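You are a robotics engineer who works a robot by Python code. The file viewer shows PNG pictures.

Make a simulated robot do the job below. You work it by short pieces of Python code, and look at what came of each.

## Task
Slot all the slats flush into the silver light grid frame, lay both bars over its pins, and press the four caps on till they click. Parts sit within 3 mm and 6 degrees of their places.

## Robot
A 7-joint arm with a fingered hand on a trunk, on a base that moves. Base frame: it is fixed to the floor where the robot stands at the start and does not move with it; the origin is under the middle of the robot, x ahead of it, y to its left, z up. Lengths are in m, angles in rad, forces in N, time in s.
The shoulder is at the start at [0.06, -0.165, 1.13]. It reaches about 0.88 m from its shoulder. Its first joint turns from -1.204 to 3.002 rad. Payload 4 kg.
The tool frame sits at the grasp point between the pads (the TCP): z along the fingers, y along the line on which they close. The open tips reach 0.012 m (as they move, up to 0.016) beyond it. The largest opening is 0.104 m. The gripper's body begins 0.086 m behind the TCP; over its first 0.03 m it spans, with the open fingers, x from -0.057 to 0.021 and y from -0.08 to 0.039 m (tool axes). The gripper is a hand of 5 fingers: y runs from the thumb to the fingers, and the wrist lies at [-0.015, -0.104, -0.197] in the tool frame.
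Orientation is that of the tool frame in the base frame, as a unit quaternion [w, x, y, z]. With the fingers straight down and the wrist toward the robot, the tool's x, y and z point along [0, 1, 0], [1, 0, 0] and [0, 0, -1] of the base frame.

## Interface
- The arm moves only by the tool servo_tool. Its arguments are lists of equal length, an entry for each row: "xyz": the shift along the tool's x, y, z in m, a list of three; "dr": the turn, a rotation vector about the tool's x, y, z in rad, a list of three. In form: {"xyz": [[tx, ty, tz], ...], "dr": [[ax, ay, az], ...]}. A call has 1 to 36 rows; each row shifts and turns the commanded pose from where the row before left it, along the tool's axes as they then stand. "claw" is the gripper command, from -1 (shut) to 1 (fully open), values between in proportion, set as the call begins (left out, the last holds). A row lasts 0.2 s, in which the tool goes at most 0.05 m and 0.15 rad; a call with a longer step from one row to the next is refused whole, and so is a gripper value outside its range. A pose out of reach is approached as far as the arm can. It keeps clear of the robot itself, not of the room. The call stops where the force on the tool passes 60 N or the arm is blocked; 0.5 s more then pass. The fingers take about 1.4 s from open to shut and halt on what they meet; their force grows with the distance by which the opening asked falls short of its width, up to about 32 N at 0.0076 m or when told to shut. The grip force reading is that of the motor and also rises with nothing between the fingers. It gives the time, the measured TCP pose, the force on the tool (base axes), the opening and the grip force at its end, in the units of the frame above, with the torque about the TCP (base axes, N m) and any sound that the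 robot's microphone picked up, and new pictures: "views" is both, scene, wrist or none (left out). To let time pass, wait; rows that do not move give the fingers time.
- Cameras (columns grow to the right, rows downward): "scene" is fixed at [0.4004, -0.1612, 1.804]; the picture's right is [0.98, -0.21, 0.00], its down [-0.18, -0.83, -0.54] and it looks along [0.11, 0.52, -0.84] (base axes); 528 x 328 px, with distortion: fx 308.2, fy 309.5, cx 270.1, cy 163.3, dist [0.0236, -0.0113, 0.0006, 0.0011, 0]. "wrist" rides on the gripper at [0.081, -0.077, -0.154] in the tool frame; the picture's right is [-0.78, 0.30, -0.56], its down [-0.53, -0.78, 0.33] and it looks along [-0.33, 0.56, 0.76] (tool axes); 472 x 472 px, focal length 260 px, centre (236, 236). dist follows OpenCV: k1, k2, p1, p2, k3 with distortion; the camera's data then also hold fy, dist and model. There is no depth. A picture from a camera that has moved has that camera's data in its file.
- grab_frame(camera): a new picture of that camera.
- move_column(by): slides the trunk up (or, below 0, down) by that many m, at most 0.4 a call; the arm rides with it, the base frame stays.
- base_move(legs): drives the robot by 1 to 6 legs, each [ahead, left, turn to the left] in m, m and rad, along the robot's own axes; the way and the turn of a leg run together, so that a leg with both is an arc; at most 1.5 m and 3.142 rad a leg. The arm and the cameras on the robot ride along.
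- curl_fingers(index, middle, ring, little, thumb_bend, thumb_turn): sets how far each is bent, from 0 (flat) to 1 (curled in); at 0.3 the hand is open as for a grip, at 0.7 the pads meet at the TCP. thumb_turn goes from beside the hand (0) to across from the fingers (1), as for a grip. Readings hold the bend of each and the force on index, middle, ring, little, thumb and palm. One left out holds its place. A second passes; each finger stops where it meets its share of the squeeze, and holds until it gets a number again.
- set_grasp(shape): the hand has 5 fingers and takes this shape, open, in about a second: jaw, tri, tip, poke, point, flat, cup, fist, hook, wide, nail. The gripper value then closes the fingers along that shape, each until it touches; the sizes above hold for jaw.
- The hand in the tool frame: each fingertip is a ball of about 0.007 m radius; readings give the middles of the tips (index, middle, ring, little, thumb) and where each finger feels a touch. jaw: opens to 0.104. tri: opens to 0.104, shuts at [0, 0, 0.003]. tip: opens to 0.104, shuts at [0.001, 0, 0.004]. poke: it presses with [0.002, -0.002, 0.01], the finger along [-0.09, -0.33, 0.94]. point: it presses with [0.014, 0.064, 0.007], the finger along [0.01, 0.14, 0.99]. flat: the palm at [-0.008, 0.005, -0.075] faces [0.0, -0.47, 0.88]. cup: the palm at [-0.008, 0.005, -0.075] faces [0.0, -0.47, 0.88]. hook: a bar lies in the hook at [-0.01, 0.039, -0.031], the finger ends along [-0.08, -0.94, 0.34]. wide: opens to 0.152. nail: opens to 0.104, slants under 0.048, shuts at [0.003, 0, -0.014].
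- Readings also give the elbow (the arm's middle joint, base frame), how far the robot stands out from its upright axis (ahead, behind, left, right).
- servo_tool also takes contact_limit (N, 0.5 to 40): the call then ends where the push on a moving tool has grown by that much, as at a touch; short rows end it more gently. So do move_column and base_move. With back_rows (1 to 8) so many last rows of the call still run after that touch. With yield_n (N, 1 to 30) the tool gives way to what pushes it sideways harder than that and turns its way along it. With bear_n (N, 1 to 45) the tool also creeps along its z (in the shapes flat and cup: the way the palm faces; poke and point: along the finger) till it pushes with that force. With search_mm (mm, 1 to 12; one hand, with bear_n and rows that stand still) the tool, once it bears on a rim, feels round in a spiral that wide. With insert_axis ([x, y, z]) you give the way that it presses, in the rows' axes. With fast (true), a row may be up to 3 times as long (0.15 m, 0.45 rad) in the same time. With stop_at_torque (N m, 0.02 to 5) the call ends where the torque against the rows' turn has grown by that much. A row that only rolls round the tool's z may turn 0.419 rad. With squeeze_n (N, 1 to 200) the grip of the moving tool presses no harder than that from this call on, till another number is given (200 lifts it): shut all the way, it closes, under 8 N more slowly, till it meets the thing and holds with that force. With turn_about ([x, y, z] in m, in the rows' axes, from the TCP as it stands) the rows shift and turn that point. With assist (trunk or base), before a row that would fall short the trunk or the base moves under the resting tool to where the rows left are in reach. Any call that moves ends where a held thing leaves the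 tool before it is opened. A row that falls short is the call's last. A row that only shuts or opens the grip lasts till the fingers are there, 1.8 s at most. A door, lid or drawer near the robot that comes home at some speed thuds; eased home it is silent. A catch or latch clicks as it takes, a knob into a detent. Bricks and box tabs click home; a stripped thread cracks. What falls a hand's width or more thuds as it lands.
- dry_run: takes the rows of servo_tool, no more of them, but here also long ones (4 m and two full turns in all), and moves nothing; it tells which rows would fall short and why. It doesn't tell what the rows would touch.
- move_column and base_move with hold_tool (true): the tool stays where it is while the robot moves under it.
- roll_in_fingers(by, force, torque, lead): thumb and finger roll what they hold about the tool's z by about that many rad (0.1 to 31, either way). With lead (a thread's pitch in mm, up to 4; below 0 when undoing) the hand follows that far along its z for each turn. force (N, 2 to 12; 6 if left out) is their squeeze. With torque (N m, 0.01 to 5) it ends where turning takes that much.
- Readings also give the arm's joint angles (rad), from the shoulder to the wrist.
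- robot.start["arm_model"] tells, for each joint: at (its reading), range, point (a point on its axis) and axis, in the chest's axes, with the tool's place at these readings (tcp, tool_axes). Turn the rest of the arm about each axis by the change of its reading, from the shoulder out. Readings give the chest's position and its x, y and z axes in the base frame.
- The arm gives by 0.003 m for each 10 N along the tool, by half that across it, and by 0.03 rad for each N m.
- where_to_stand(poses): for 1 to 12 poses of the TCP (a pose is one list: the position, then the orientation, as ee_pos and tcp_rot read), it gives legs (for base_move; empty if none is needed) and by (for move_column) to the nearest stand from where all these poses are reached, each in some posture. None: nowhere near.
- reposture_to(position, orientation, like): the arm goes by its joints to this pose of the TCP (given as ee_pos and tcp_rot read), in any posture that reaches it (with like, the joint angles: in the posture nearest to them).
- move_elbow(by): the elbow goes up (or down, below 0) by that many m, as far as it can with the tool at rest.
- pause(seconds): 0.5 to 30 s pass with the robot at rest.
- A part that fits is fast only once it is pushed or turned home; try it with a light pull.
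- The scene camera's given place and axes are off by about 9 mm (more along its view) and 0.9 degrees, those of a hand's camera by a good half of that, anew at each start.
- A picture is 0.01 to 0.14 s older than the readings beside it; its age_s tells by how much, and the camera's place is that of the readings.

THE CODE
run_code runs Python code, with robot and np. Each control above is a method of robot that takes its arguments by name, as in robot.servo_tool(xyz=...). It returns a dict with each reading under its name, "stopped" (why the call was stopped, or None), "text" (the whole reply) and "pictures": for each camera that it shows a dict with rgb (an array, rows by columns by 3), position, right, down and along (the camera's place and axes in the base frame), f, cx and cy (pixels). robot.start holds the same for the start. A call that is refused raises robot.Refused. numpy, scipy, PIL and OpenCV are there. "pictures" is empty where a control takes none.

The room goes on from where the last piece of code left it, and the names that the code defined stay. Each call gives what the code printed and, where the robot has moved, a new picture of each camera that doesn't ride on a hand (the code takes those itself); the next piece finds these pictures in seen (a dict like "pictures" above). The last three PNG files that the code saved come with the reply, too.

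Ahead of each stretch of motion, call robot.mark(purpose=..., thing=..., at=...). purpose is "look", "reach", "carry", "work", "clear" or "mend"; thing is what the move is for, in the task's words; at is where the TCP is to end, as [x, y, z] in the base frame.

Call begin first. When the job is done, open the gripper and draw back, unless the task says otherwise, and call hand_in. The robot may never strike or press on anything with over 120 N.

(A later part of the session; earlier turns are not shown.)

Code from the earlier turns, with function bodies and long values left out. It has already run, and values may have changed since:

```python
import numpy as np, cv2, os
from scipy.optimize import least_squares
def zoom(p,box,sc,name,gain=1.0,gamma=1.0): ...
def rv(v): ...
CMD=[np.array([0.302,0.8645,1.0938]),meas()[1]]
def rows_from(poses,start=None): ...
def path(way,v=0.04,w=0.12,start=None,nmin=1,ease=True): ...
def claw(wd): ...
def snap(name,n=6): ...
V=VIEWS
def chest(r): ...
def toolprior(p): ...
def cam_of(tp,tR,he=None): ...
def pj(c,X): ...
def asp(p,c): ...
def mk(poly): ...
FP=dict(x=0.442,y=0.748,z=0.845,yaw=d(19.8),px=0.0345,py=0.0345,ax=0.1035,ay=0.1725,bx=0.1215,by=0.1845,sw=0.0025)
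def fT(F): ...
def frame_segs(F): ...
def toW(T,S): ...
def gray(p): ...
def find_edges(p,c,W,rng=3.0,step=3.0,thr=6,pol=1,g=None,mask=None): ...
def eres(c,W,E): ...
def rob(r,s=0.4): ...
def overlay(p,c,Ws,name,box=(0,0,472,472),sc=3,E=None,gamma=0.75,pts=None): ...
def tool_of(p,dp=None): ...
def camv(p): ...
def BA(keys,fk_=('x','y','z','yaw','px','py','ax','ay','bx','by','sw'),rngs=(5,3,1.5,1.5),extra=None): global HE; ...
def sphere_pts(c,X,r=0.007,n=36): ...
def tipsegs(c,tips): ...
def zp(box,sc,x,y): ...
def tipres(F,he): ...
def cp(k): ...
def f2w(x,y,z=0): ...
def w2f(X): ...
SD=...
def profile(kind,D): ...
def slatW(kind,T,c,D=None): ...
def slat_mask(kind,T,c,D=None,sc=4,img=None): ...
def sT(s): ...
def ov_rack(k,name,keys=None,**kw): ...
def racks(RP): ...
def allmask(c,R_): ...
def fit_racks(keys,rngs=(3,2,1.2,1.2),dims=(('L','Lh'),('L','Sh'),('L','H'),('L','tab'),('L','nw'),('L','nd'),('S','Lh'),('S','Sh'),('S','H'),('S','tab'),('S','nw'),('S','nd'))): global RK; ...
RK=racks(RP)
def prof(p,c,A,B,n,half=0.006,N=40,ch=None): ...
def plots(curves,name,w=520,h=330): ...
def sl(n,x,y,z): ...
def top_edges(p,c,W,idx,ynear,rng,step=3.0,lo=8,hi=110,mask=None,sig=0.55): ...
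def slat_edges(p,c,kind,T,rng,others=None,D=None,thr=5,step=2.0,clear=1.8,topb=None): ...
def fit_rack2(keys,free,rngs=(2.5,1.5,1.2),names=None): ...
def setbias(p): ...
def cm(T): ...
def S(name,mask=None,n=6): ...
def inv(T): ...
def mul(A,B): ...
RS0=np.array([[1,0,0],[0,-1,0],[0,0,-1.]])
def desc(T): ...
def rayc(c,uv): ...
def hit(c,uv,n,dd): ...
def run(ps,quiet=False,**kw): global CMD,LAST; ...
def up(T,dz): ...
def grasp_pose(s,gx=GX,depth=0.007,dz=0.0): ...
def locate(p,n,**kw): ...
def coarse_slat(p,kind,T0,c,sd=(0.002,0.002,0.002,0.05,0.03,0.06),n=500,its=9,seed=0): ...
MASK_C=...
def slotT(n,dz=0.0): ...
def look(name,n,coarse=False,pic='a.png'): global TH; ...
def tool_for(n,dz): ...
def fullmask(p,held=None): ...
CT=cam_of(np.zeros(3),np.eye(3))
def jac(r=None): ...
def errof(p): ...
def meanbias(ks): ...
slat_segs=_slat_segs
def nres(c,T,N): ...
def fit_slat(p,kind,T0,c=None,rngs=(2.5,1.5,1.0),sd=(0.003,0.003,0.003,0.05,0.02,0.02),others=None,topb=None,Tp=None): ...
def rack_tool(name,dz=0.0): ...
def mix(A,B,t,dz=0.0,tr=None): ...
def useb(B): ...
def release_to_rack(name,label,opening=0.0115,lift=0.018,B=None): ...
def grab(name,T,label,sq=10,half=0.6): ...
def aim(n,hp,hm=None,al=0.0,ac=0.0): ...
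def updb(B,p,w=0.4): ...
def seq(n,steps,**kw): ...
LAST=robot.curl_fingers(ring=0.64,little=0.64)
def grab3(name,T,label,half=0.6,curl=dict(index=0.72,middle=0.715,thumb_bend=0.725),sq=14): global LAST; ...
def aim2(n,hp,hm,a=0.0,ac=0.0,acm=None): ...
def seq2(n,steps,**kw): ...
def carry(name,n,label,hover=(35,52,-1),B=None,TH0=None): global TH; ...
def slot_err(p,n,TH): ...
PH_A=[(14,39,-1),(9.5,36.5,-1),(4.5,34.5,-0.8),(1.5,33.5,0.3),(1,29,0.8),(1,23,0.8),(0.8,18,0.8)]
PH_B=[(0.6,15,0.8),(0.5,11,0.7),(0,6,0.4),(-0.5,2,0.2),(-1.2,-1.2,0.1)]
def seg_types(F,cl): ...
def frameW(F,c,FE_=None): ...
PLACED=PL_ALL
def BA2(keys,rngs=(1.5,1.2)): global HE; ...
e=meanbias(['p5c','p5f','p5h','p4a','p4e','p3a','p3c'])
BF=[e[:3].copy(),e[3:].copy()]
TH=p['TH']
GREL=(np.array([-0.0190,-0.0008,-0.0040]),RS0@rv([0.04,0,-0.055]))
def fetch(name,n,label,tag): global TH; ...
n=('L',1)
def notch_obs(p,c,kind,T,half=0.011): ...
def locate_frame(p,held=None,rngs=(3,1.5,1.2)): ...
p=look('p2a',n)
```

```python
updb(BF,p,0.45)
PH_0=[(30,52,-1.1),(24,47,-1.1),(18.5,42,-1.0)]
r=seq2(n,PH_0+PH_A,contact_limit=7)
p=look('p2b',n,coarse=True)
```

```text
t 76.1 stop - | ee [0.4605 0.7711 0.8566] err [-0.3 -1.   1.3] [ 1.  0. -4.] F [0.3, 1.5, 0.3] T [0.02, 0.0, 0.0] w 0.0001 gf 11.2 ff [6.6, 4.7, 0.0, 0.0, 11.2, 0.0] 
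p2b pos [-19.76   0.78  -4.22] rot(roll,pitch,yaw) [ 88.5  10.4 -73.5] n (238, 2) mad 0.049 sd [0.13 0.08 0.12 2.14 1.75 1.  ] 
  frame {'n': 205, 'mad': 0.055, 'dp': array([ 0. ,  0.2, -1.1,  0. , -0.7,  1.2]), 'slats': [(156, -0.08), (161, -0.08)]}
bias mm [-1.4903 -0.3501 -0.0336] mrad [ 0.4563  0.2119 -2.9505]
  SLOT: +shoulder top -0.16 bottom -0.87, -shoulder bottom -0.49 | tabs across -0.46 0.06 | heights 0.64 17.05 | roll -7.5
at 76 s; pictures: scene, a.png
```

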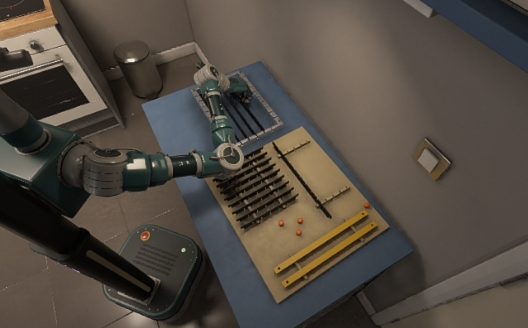

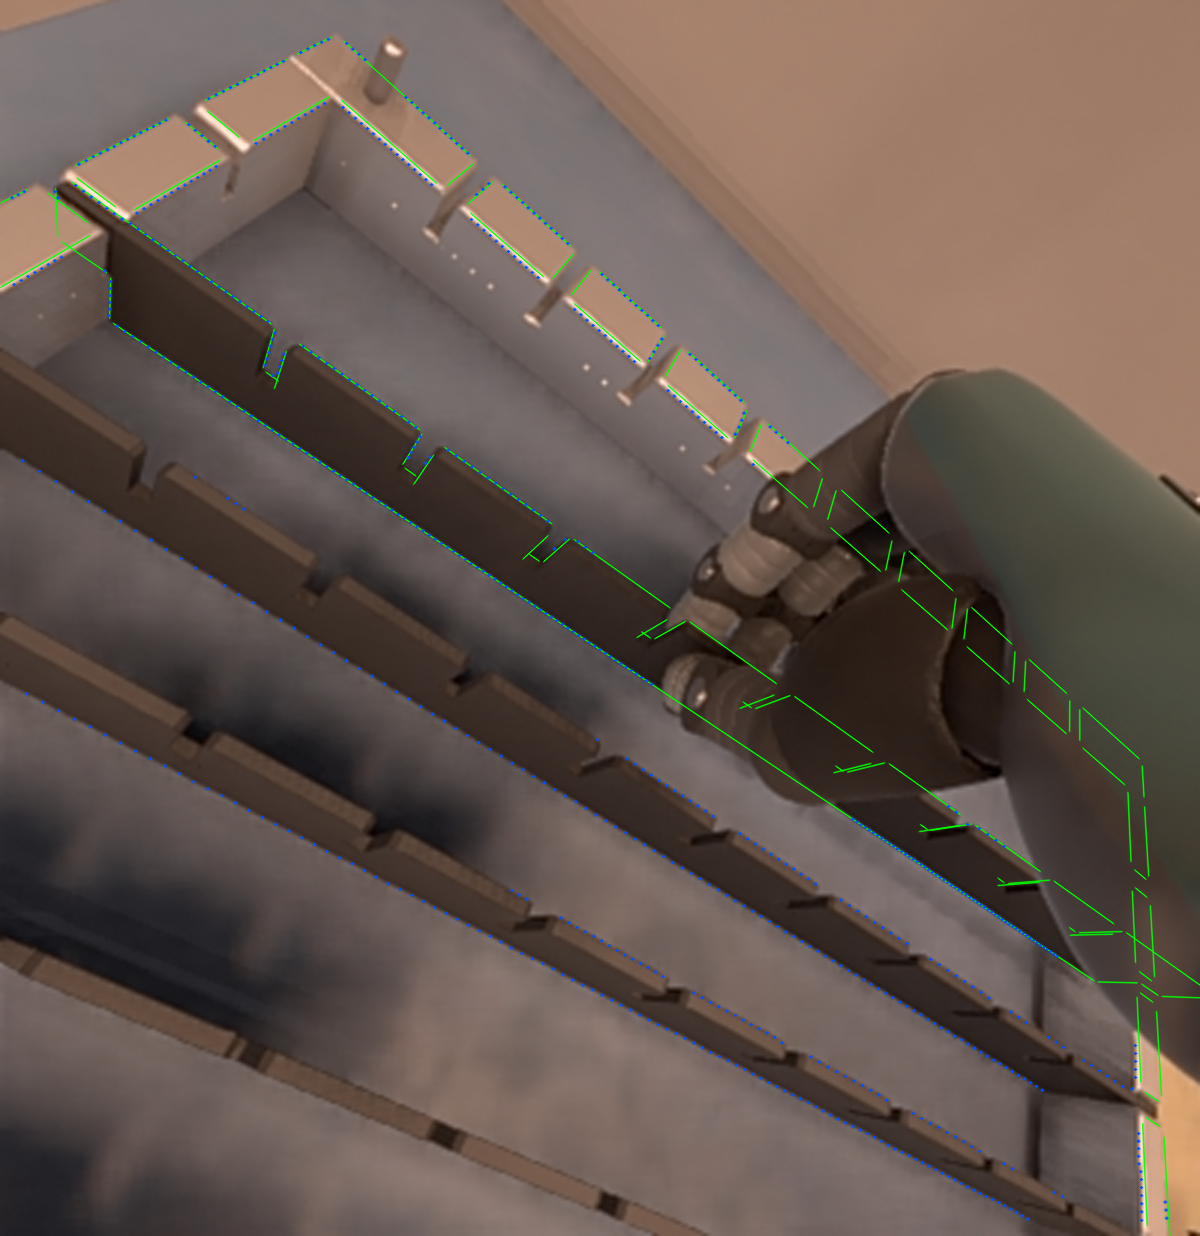

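```python
updb(BF,p,0.4); setbias(p)
r=seq2(n,[(0.6,16.5,0.8)]+PH_B[:1]+PH_B[1:],contact_limit=7)
p=look('p2c',n,coarse=True)
```

```text
bias mm [-1.4903 -0.3501 -0.0336] mrad [ 0.4563  0.2119 -2.9505]
t 77.7 stop stopped in row 6: the force on the tool changed by as much as was aske | ee [0.4597 0.7713 0.8533] err [-1.  -0.9  1.6] [-9. -3. -4.] F [0.1, -0.1, -0.6] T [-0.01, -0.02, 0.01] w 0.0001 gf 11.8 ff [6.3, 5.2, 0.0, 0.0, 11.4, 0.1] 
p2c pos [-19.46   0.8   -4.44] rot(roll,pitch,yaw) [ 85.7  26.1 -74.8] n (229, 2) mad 0.044 sd [0.13 0.08 0.12 2.23 1.76 0.97] 
  frame {'n': 198, 'mad': 0.048, 'dp': array([ 0.3,  1. , -0.8,  0.1, -0.6,  0.9]), 'slats': [(155, -0.08), (170, -0.07)]}
bias mm [-1.2431  0.372   0.6423] mrad [-8.939  -2.0979 -3.5158]
  SLOT: +shoulder top 1.04 bottom 0.55, -shoulder bottom 0.73 | tabs across -0.93 -0.04 | heights -0.17 11.07 | roll -2.4
at 78 s; pictures: scene, a.png
```

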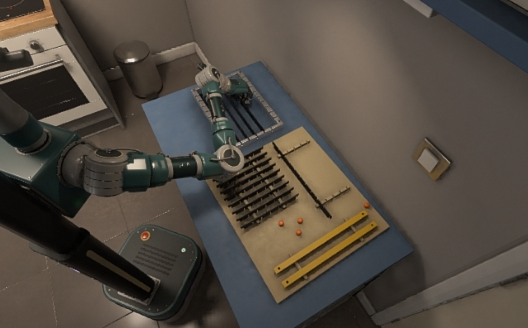

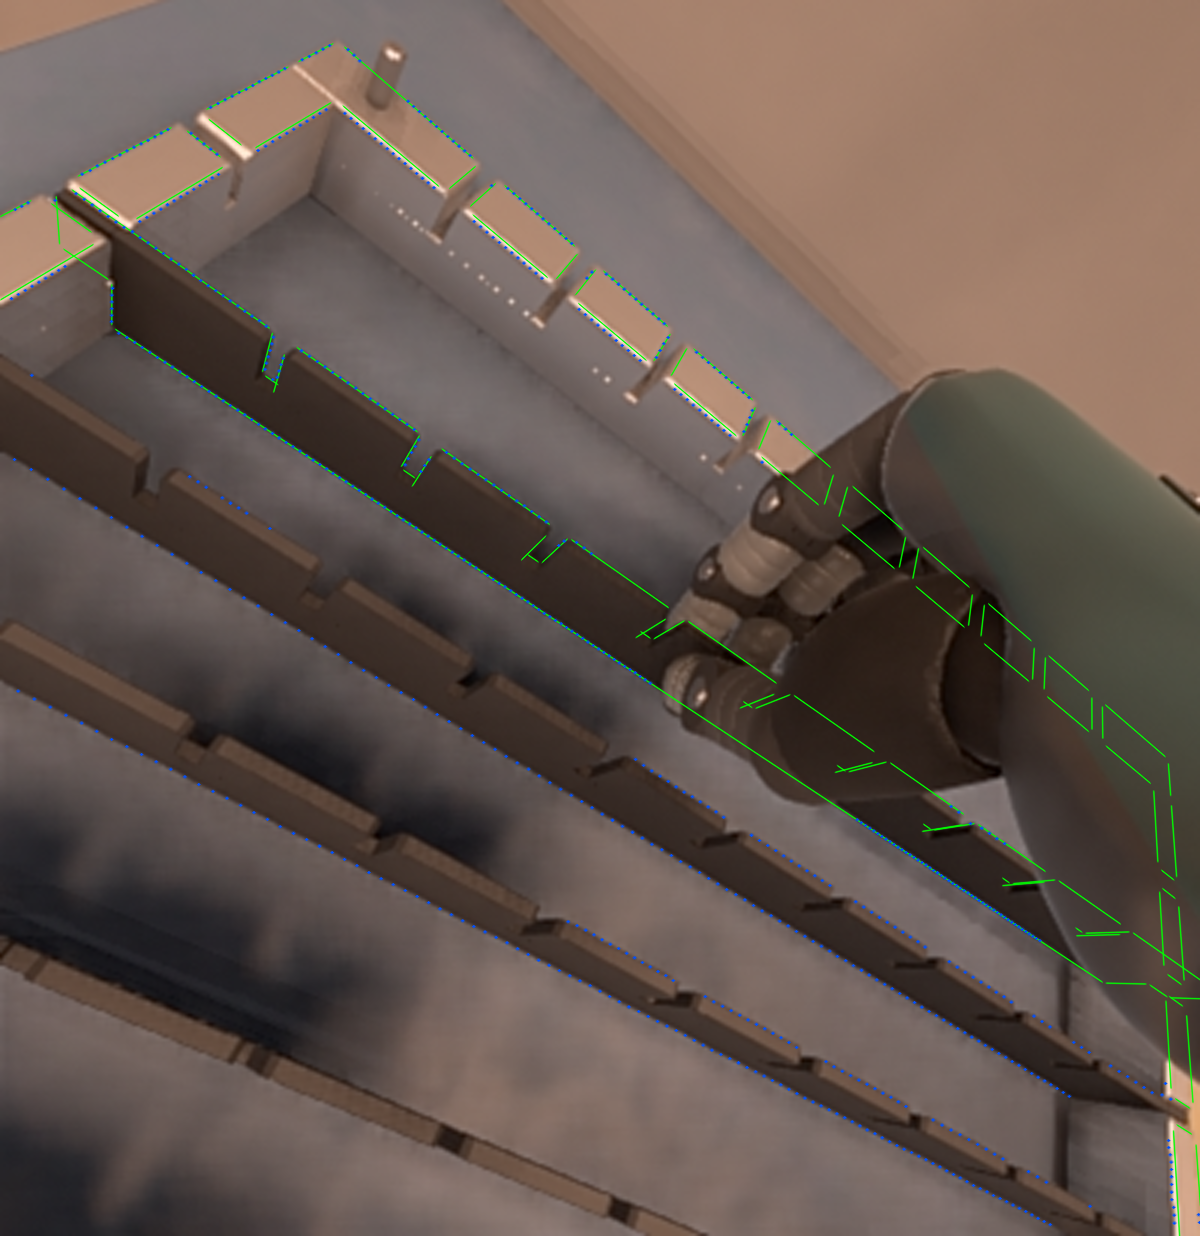

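```python
print(LAST['text']); print(CMD[0], cm(aim2(n,-0.5,2,0.2))[0], cm(aim2(n,-1.2,-1.2,0.1))[0])
zoom(V['p2b'],(0,90,130,200),9,'a.png',gamma=0.7); zoom(V['p2c'],(0,90,130,200),9,'b.png',gamma=0.7);
```

```text
time: 77.7
ee_pos: [0.4597, 0.7713, 0.8533]
tcp_rot: [0.028, 0.545, 0.837, 0.034]
force: [0.1, -0.1, -0.6]
wrist_torque: [-0.01, -0.02, 0.01]
grip_width: 0.0001
grip_force: 11.8
shape: fingers
bend: [0.7, 0.71, 0.66, 0.66, 0.7, 1.0]
finger forces: [6.3, 5.2, 0.0, 0.0, 11.4, 0.1]
fingertips: [[0.0059, 0.0073, 0.003], [-0.0093, 0.0057, 0.0023], [-0.027, 0.0132, -0.0004], [-0.0416, 0.0149, -0.0121], [0.0015, -0.0055, 0.0023]]
touch: [[0.0062, 0.0016, 0.0031], [-0.0104, 0.001, 0.0021], -, -, [0.0007, -0.0006, 0.0026]]
joint angles: [0.864, 0.689, -0.773, 1.616, 0.344, -1.581, 1.138]
elbow: [0.3597, 0.4036, 0.963]
joints allow a turn about the tool's z of: [1.92, -2.618]
trunk travel left (down, up): [-0.624, 0.286]
robot x, y, heading: [-0.0973, 0.3526, 1.037]
stands out: [0.683, 0.24, 0.24, 0.455]
chest position: [-0.0924, 0.3543, 1.1296]
chest axes: [[0.511, 0.8596, -0.0028], [-0.8596, 0.511, 0.003], [0.004, 0.0009, 1.0]]
stopped in row 6: the force on the tool changed by as much as was asked; the commanded pose now lies on the row's line, as far along as the tool got
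[0.4607 0.7722 0.8517] [0.4606 0.7709 0.8475] [0.4606 0.7707 0.8457]
at 78 s; pictures: a.png, b.png
```

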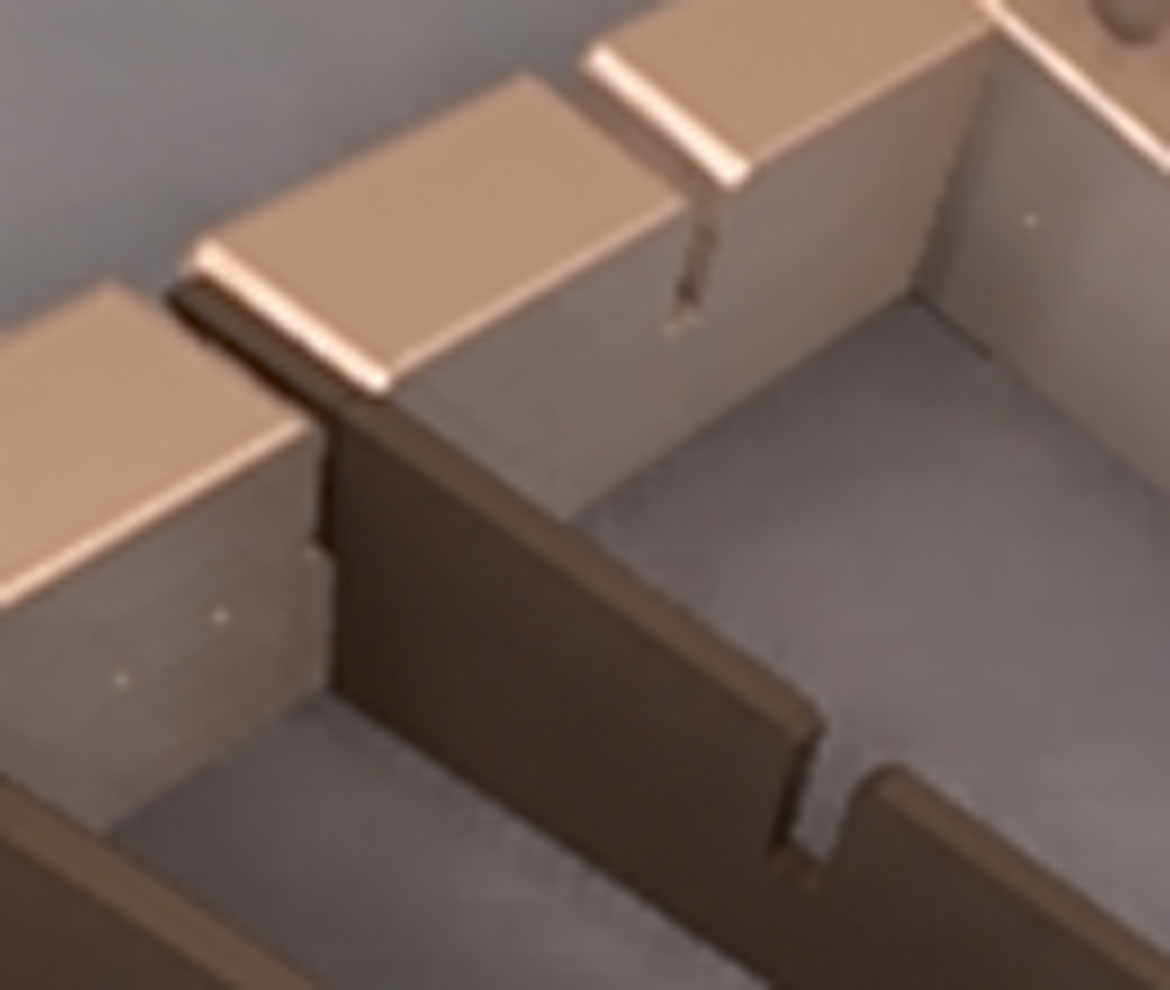

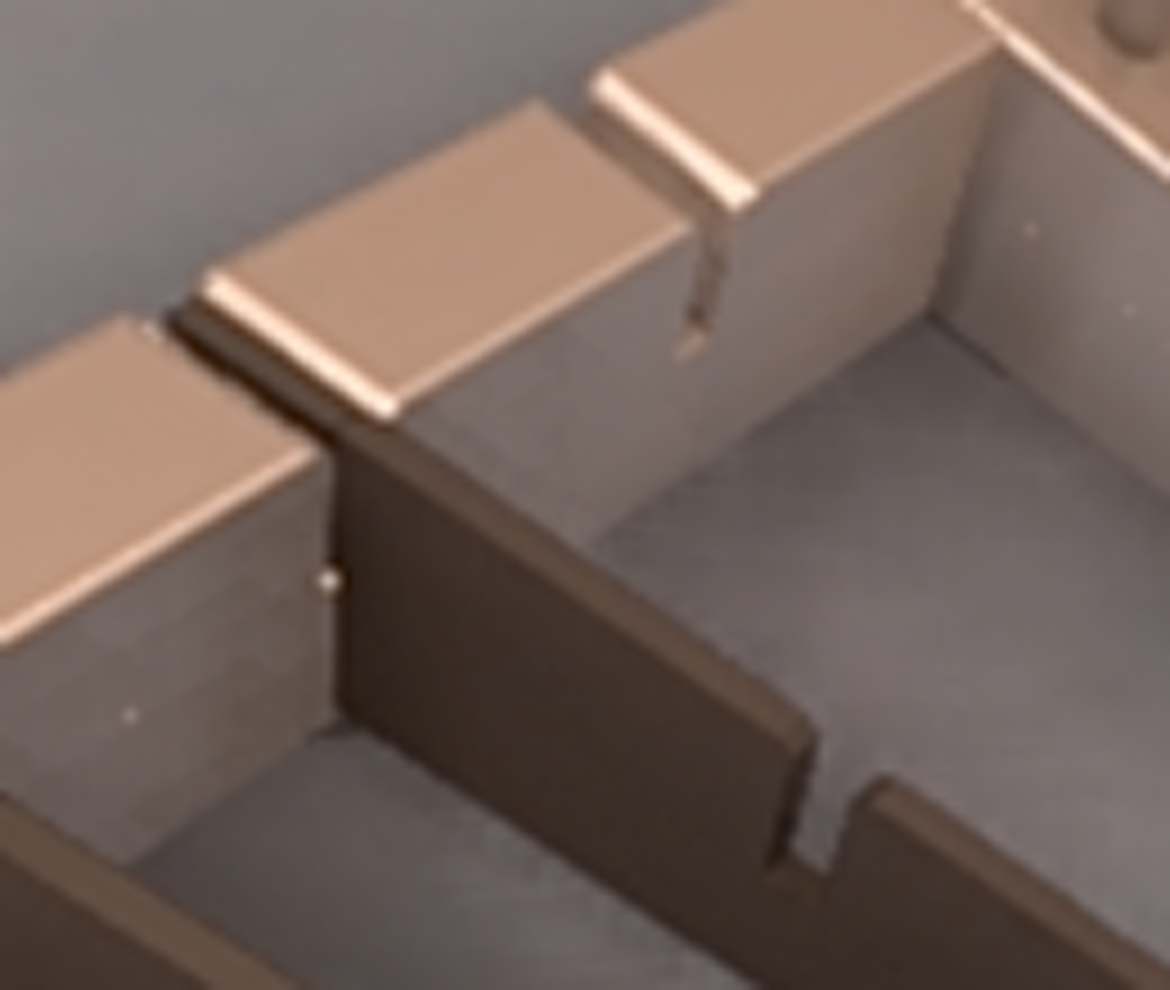

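```python
r=seq2(n,[(0,8,0.7,-0.4,0),(0,4.5,0.5,-0.3,0),(-0.5,1.5,0.3,-0.2,0),(-1,-1,0.2,-0.2,0)],contact_limit=7)
p=look('p2d',n,coarse=True)
```

```text
t 78.9 stop - | ee [0.4587 0.7709 0.8482] err [-2.   0.   2.3] [-2.  3. -0.] F [2.1, 1.4, -0.3] T [-0.03, -0.01, 0.01] w 0.0001 gf 12.0 ff [7.0, 5.8, 0.1, 0.0, 10.6, 0.0] 
p2d pos [-19.27   1.22  -4.63] rot(roll,pitch,yaw) [ 84.6  33.9 -77.1] n (231, 1) mad 0.05 sd [0.12 0.09 0.14 2.19 1.65 0.9 ] 
  frame {'n': 187, 'mad': 0.063, 'dp': array([ 0.6,  0.8, -0.1,  0. , -0.5,  1.4]), 'slats': [(155, -0.15), (168, -0.08)]}
bias mm [-1.7073  0.0214  2.0463] mrad [-3.1605  4.0396 -0.6561]
  SLOT: +shoulder top 0.21 bottom 0.21, -shoulder bottom 0.21 | tabs across -0.02 0.11 | heights 0.46 0.50 | roll 2.5
at 79 s; pictures: scene, a.png
```

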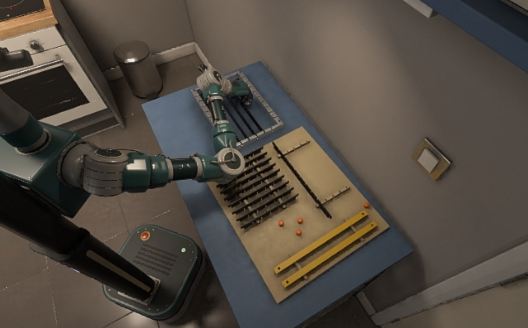

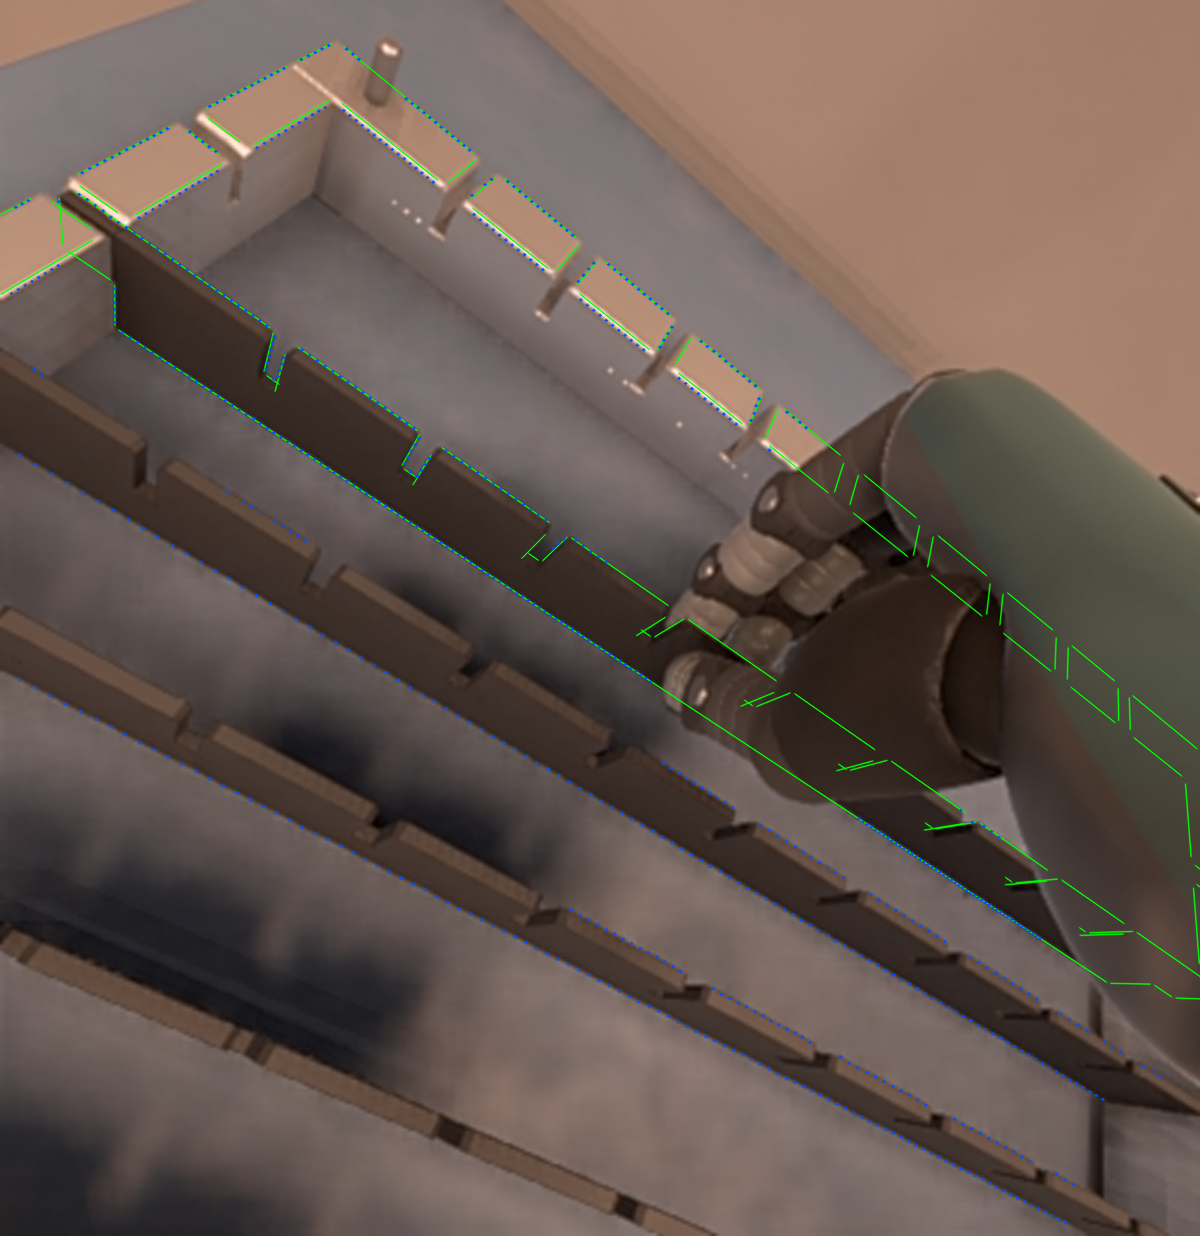

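```python
PLACED[n]=slotT(n); CMD[0]=CMD[0]+[0,0,0.0015]
THN=(np.array([-0.0197,0.0008,-0.0044]),RS0@rv([0.075,0.0,-0.073]))
n=('L',2); p=fetch('L1',n,'fifth long slat','p1a')
```

```text
t 82.6 stop - | ee [0.6048 0.3794 0.8738] err [-1.8 -1.5  2.4] [ 0. -1.  5.] F [1.1, 0.1, 0.2] T [0.0, 0.03, 0.01] w 0.0122 gf 0.1 ff [0.0, 0.1, 0.0, 0.0, 0.0, 0.1] 
L1 pos [-18.98  -1.32  14.48] rot(roll,pitch,yaw) [ 36.9  -0.4 -59. ] {'n': (256, 2), 'mad': 0.042, 'd': array([ 0.04,  0.11,  0.55,  0.03,  0.64, -0.81]), 'sd': array([0.07, 0.06, 0.13, 1.74, 1.08, 0.45])}
t 83.8 stop - | ee [0.6048 0.3796 0.8541] err [-2.1 -1.5  1.2] [-5.  3. -3.] F [-0.1, -0.6, 0.4] T [-0.03, -0.01, -0.02] w 0.0122 gf 0.1 ff [0.1, 0.0, 0.0, 0.1, 0.0, 0.1] 
time 85.0 | stopped None | force [0.8, -0.3, -0.1] | wrist_torque [0.0, 0.02, 0.0] | grip_force 11.7 | bend [0.71, 0.71, 0.66, 0.65, 0.71, 1.0] | finger forces [5.9, 5.4, 0.0, 0.1, 11.5, 0.0] | fingertips [[0.0053, 0.0073, 0.0022], [-0.0101, 0.0056, 0.0036], [-0.0277, 0.0131, -0.0003], [-0.0412, 0.0152, -0.0114], [0.0012, -0.0071, 0.0027]] | touch [[0.0057, 0.0022, 0.0027], [-0.0105, 0.0011, 0.0035], None, None, [0.0003, -0.0021, 0.0029]]
t 88.5 stop - | ee [0.4928 0.7833 0.8898] err [-0.6  1.2  0.5] [-2.  5. -1.] F [0.1, -1.1, -0.4] T [0.01, -0.05, -0.01] w 0.0 gf 11.4 ff [6.3, 4.7, 0.0, 0.1, 11.2, 0.1] 
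p1a pos [-19.64  -0.23  -4.21] rot(roll,pitch,yaw) [ 35.7  -8.7 -79.9] n (273, 2) mad 0.054 sd [0.09 0.06 0.12 1.79 1.3  0.65] 
  frame {'n': 141, 'mad': 0.062, 'dp': array([ 0.2,  1.4, -0.8, -0.5, -0.2,  1.1]), 'slats': [(154, -0.05), (150, -0.03)]}
bias mm [-0.4195  1.7535 -0.4388] mrad [-2.2713  4.5333 -1.4175]
  SLOT: +shoulder top 0.18 bottom -0.40, -shoulder bottom -0.14 | tabs across -2.42 -0.34 | heights 35.78 49.26 | roll -36.5
at 88 s; pictures: scene, a.png
```

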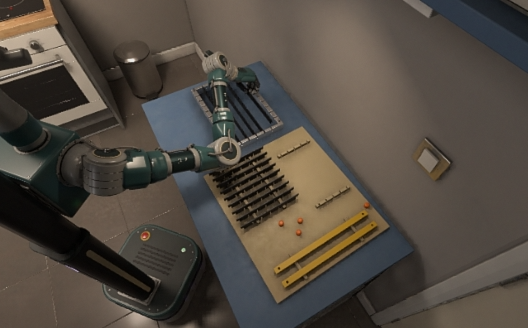

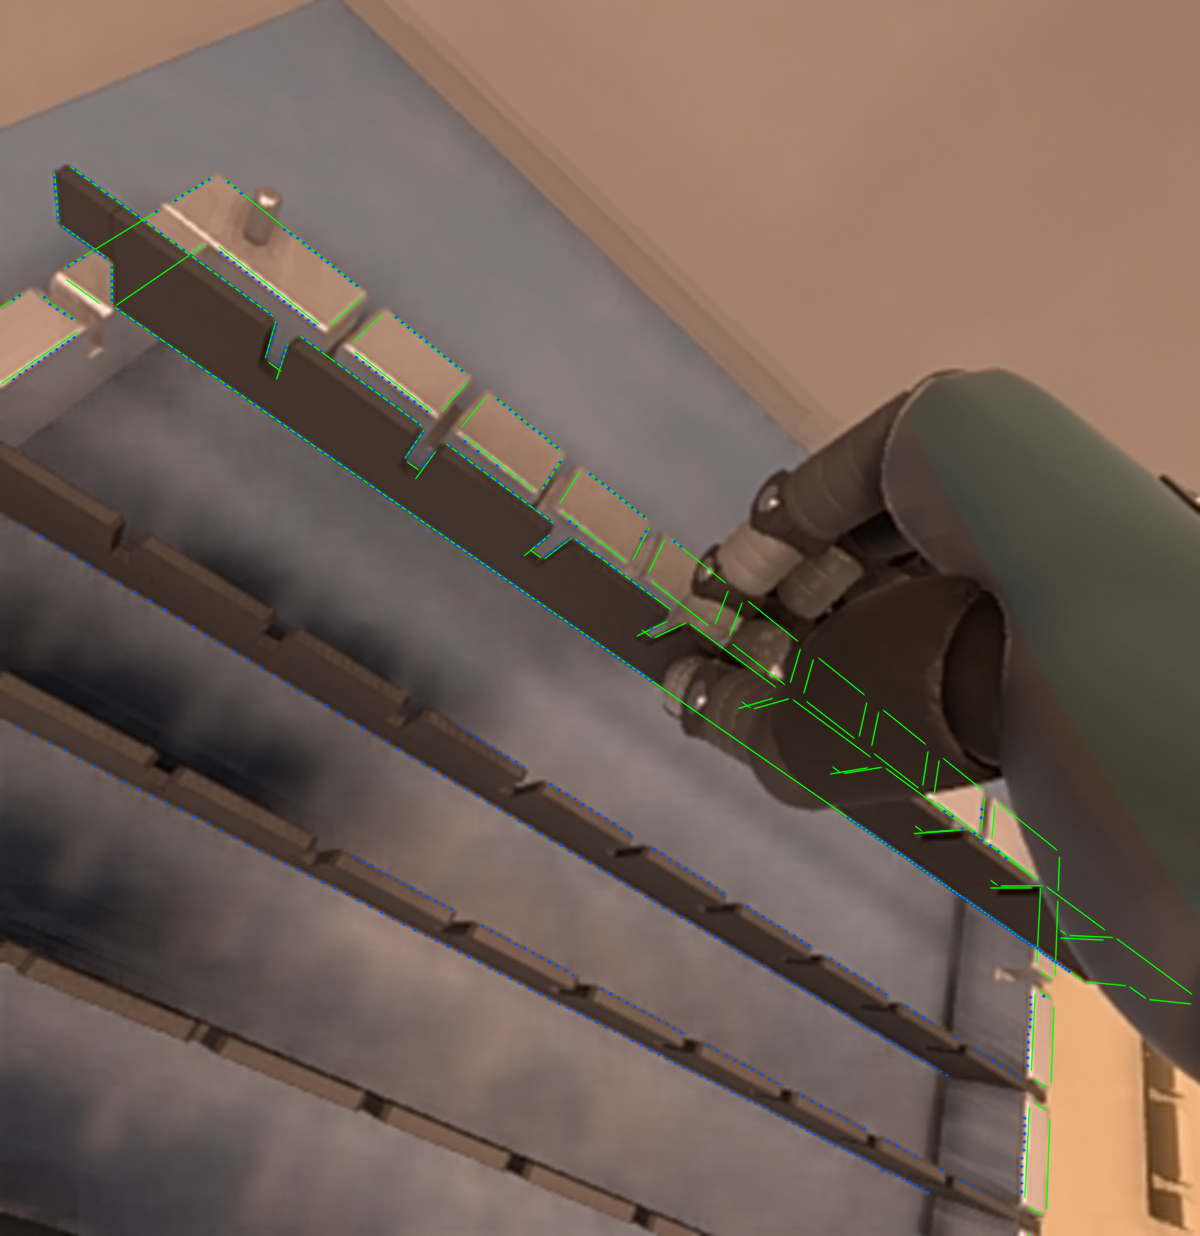

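```python
BD=[np.array([-0.0009,0.0001,-0.0005]),np.array([0.0,0.003,-0.001])]; useb(BD)
r=seq2(n,[(34,51,-1.1)]+PH_0+PH_A,contact_limit=7)
p=look('p1b',n,coarse=True)
```

```text
t 91.1 stop - | ee [0.4899 0.7832 0.8565] err [-2.6 -0.9  0.4] [-3. -1.  1.] F [0.3, -0.3, 0.0] T [0.03, 0.0, -0.01] w 0.0 gf 11.3 ff [6.5, 4.7, 0.1, 0.0, 11.2, 0.0] 
p1b pos [-15.68  -0.44  -9.79] rot(roll,pitch,yaw) [116.8 -12.4 -93.3] n (181, 1) mad 0.048 sd [0.14 0.14 0.18 4.06 2.17 1.37] 
  frame {'n': 190, 'mad': 0.112, 'dp': array([ 0.8,  0.8, -0.8, -0.3, -0.4,  1.4]), 'slats': [(163, -0.07), (156, -0.03)]}
bias mm [-1.8731 -0.045  -0.4947] mrad [-3.4871 -1.6157  2.3831]
  SLOT: +shoulder top 5.18 bottom 4.39, -shoulder bottom 4.90 | tabs across 1.00 4.68 | heights 5.46 24.27 | roll 77.5
at 91 s; pictures: scene, a.png
```

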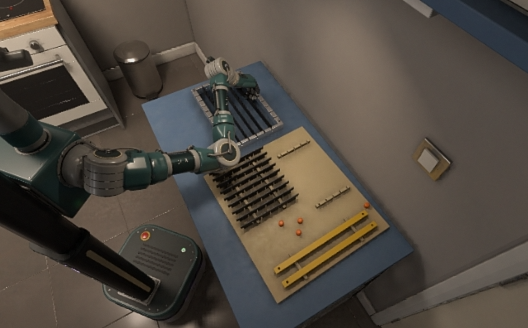

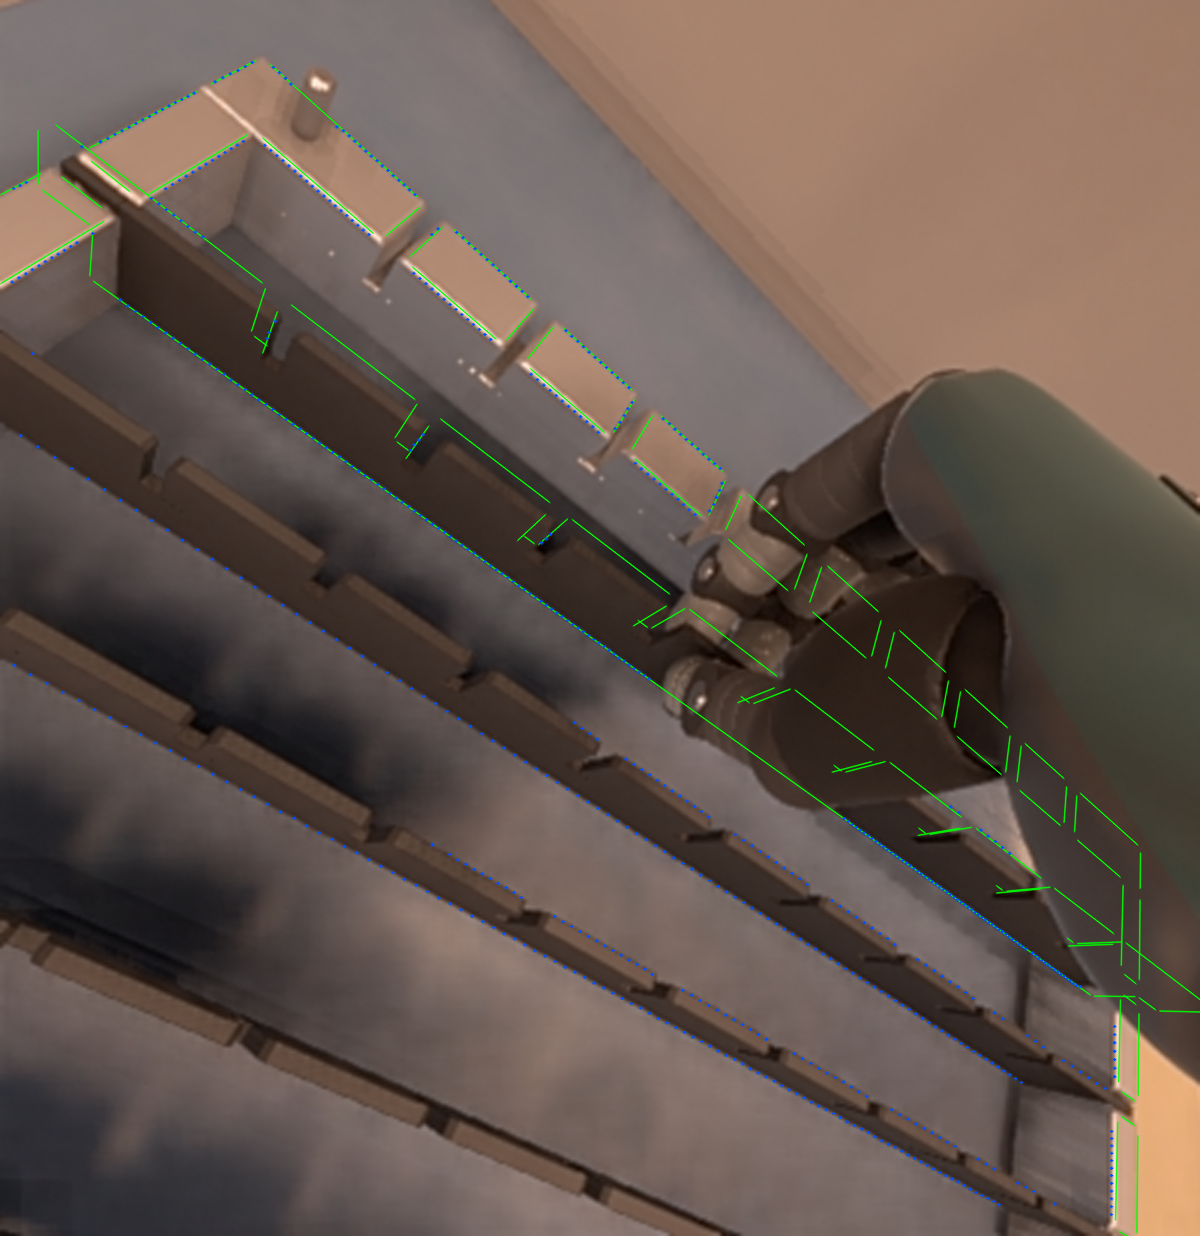

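```python
def look(name,n,coarse=True,pic='a.png',wide=False,p=None):
    global TH
    p=p or S(name,MASK_C); oth=None
    for m,T in PLACED.items(): oth=slat_mask(m[0],T,camv(p),img=oth)
    starts=[TH]
    if coarse: starts+=[coarse_slat(p,n[0],TH,CT,sd=(0.0006,0.0006,0.0006,0.03 if wide else 0.012,0.015,0.03 if wide else 0.012),seed=s) for s in(0,1)]
    best=None
    for T0 in starts:
        T,E,info=fit_slat(p,n[0],T0,c=CT,sd=(0.002,0.002,0.002,0.03,0.02,0.02),others=oth)
        W=slatW(n[0],T,CT); wt=np.where(abs(slat_segs(n[0],SD[n[0]],(CT[0]-T[0])@T[1])[E[:,0].astype(int),2,0])>0.5,2.5,1)
        sc=(wt*(abs(eres(CT,W,E))<0.3)).sum()
        if best is None or sc>best[0]: best=(sc,T,E,info)
    _,TH,E,info=best; p['TH']=TH
    fi=locate_frame(p,(n[0],TH)); print(name,desc(TH),'n',info['n'],'mad',info['mad'],'sd',info['sd'],'\n  frame',fi); setbias(p); slot_err(p,n,TH)
    if pic:
        c=camv(p); W,use=frameW(FP,c); overlay(p,c,[slatW(n[0],mul(tool_of(p),TH),c),W[use]],pic,E=np.r_[E,p['E']],box=(0,40,400,472),sc=3)
    return p
TH=V['p1a']['TH']; p=look('p1b',n)
```

```text
p1b pos [-19.53  -0.47  -3.87] rot(roll,pitch,yaw) [ 32.2 -17.5 -89.6] n (197, 2) mad 0.059 sd [0.2  0.08 0.14 2.81 2.36 1.25] 
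  frame {'n': 194, 'mad': 0.107, 'dp': array([ 0.8,  0.8, -0.8, -0.3, -0.4,  1.5]), 'slats': [(164, -0.07), (156, -0.03)]}
bias mm [-1.8759 -0.0489 -0.4888] mrad [-3.4685 -1.5687  2.4035]
  SLOT: +shoulder top 1.19 bottom 0.51, -shoulder bottom 0.86 | tabs across -0.03 2.15 | heights 1.32 17.01 | roll -6.7
at 91 s; pictures: a.png
```

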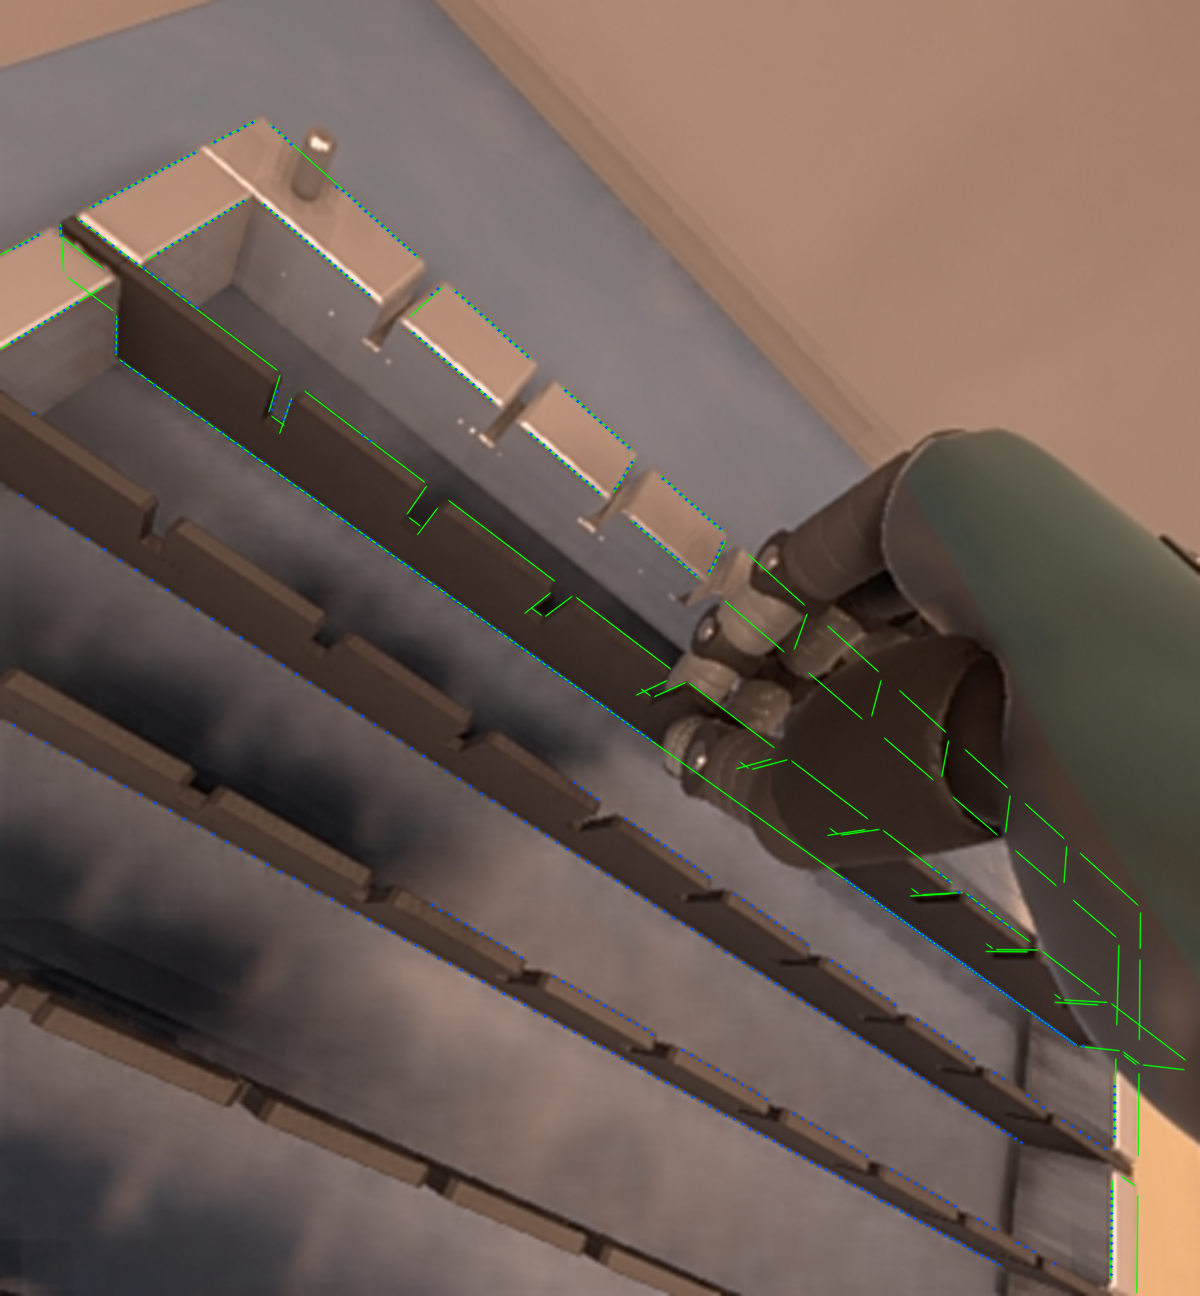

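```python
piv=np.array([0.0195,0,0]); Rl=rv([0,0.004,0.006]); TH=mul(TH,(piv-Rl@piv,Rl))
r=seq2(n,[(1,17.5,0.9),(0.8,15.5,0.9),(0.6,13,0.8),(0.5,10,0.7),(0,6,0.5),(-0.5,2,0.3),(-1,-1,0.2)],contact_limit=7)
p=look('p1c',n)
```

```text
t 93.0 stop - | ee [0.4931 0.7827 0.8495] err [-0.9 -0.3  2.7] [-6. -0.  3.] F [0.5, -0.3, -0.2] T [0.04, -0.02, -0.02] w 0.0 gf 11.2 ff [6.4, 5.0, 0.1, 0.1, 11.4, 0.1] 
p1c pos [-19.34  -0.28  -4.06] rot(roll,pitch,yaw) [ 32.5 -10.9 -85. ] n (199, 2) mad 0.054 sd [0.15 0.09 0.15 2.75 2.28 1.22] 
  frame {'n': 188, 'mad': 0.078, 'dp': array([ 0.2,  0.6, -1.6,  2.1, -0.1,  2.4]), 'slats': [(162, -0.07)]}
bias mm [-1.9962  0.3763  0.1092] mrad [-3.8322 -0.8325  3.251 ]
  SLOT: +shoulder top 0.81 bottom 0.77, -shoulder bottom 0.77 | tabs across -0.20 0.03 | heights -0.77 0.21 | roll 0.9
at 93 s; pictures: scene, a.png
```

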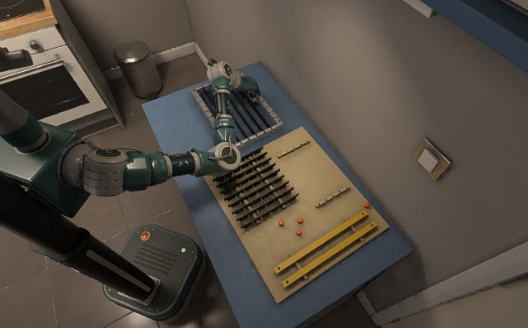

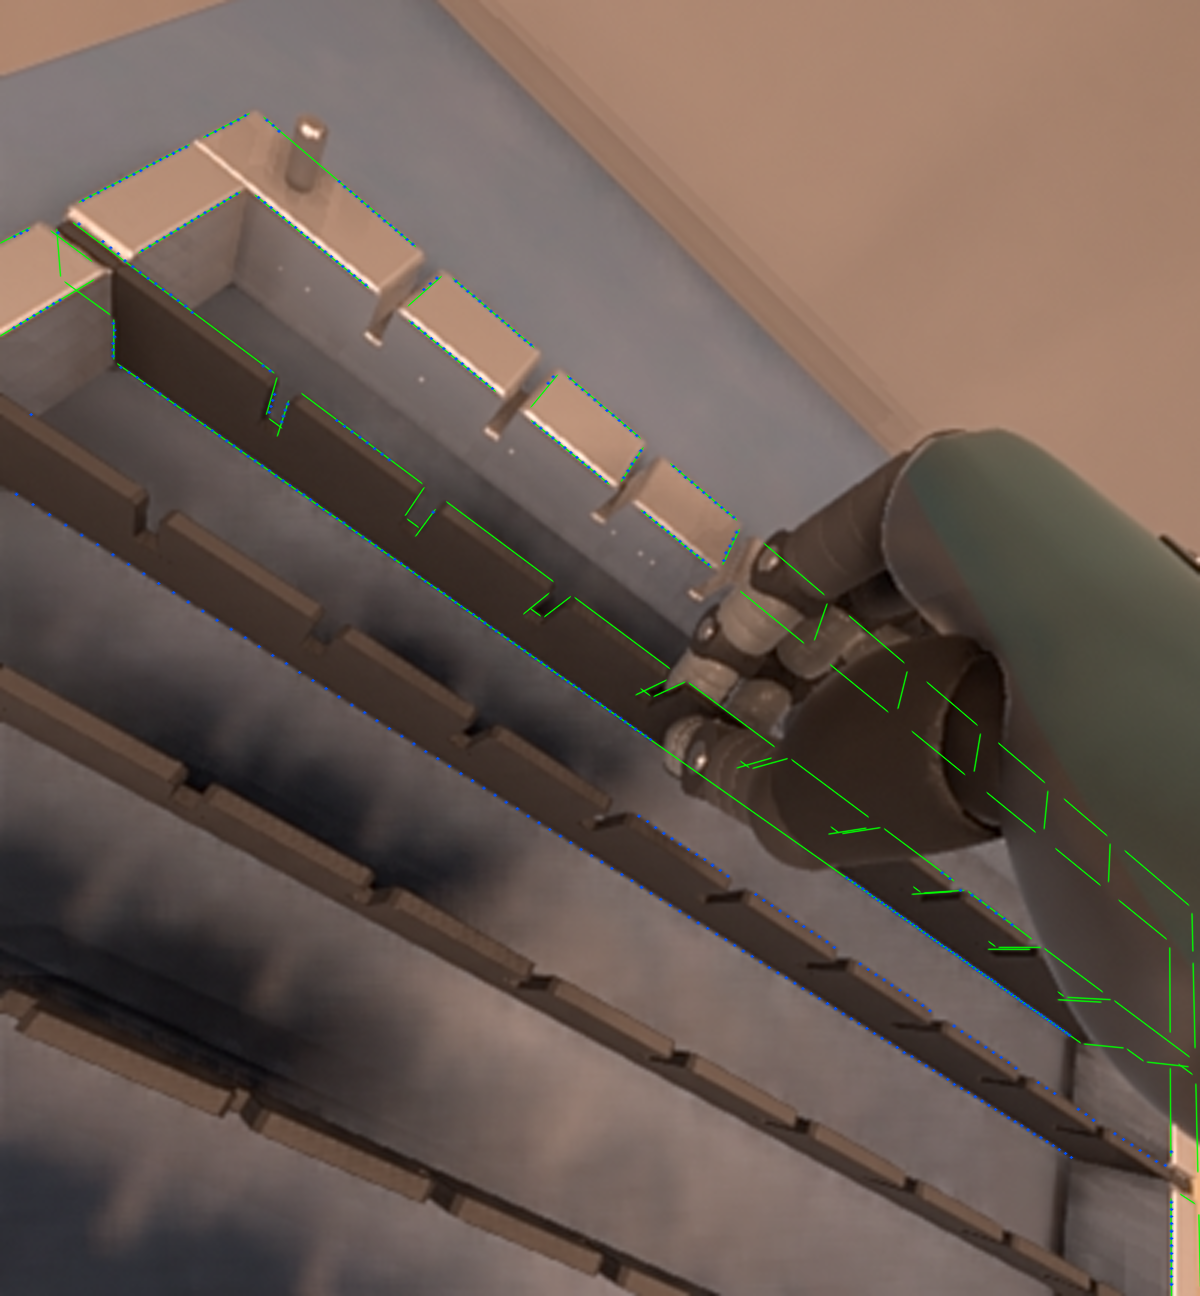

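```python
PLACED[n]=slotT(n)
for k in RK:
    if k[0]=='S': RK[k][3]+=np.pi; RK[k][5]*=-1
GREL=(np.array([-0.0190,-0.0010,-0.0032]),RS0@rv([0.04,0,-0.06]))
def check(ps):
    xyz,dr=rows_from(ps); return robot.dry_run(xyz=xyz,dr=dr)['text']
print(check(path([up(tuple(CMD),0.04),rack_tool('S1',0.017),rack_tool('S1'),rack_tool('S9',0.02),rack_tool('S9')],v=0.048,w=0.14)))
BRS=[np.array([-0.0013,0.0,0.0005]),np.array([0.0,0.001,0.0])]
p,T,E=release_to_rack('S1','first short slat',opening=0.010,B=BRS)
print('want',desc(mul(inv(rack_tool('S1',0.017)),sT(np.r_[RK['S1'][:4],0,0]))))
overlay(p,CT,[slatW('S',T,CT)],'a.png',E=E,box=(0,40,400,472),sc=3); print(LAST['fingertips'],LAST['joint angles'],LAST['elbow'])
```

```text
every row is in reach
fingertips at the last pose, as now bent (base frame): [[0.457, 0.254, 0.855], [0.473, 0.259, 0.855], [0.485, 0.273, 0.858], [0.498, 0.281, 0.87], [0.468, 0.244, 0.855]]
t 98.0 stop - | ee [0.3858 0.4672 0.8755] err [-1.6 -1.1  3.5] [-0.  6. -6.] F [-0.2, -0.6, 0.4] T [0.02, -0.01, -0.02] w 0.0084 gf 0.1 ff [0.0, 0.0, 0.0, 0.0, 0.0, 0.1] 
S1 pos [-20.55   0.34  16.43] rot(roll,pitch,yaw) [ 34.4   5.8 -46.9] {'n': (76, 0), 'mad': 0.178, 'd': array([ -0.04,  -1.36,  -0.38, -20.04,   2.76,   7.32]), 'sd': array([0.17, 0.23, 0.41, 5.95, 2.67, 1.58])}
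want pos [-18.98  -1.68  13.79] rot(roll,pitch,yaw) [ 40.  -0. -60.]
[[0.0052, 0.0117, 0.0041], [-0.0104, 0.0125, 0.0038], [-0.0274, 0.0116, 0.0007], [-0.0433, 0.0157, -0.0114], [0.0003, -0.0133, 0.0025]] [0.421, 1.972, -0.923, 2.058, 2.538, -0.639, -1.363] [0.3329, 0.1262, 1.2381]
at 98 s; pictures: scene, a.png
```

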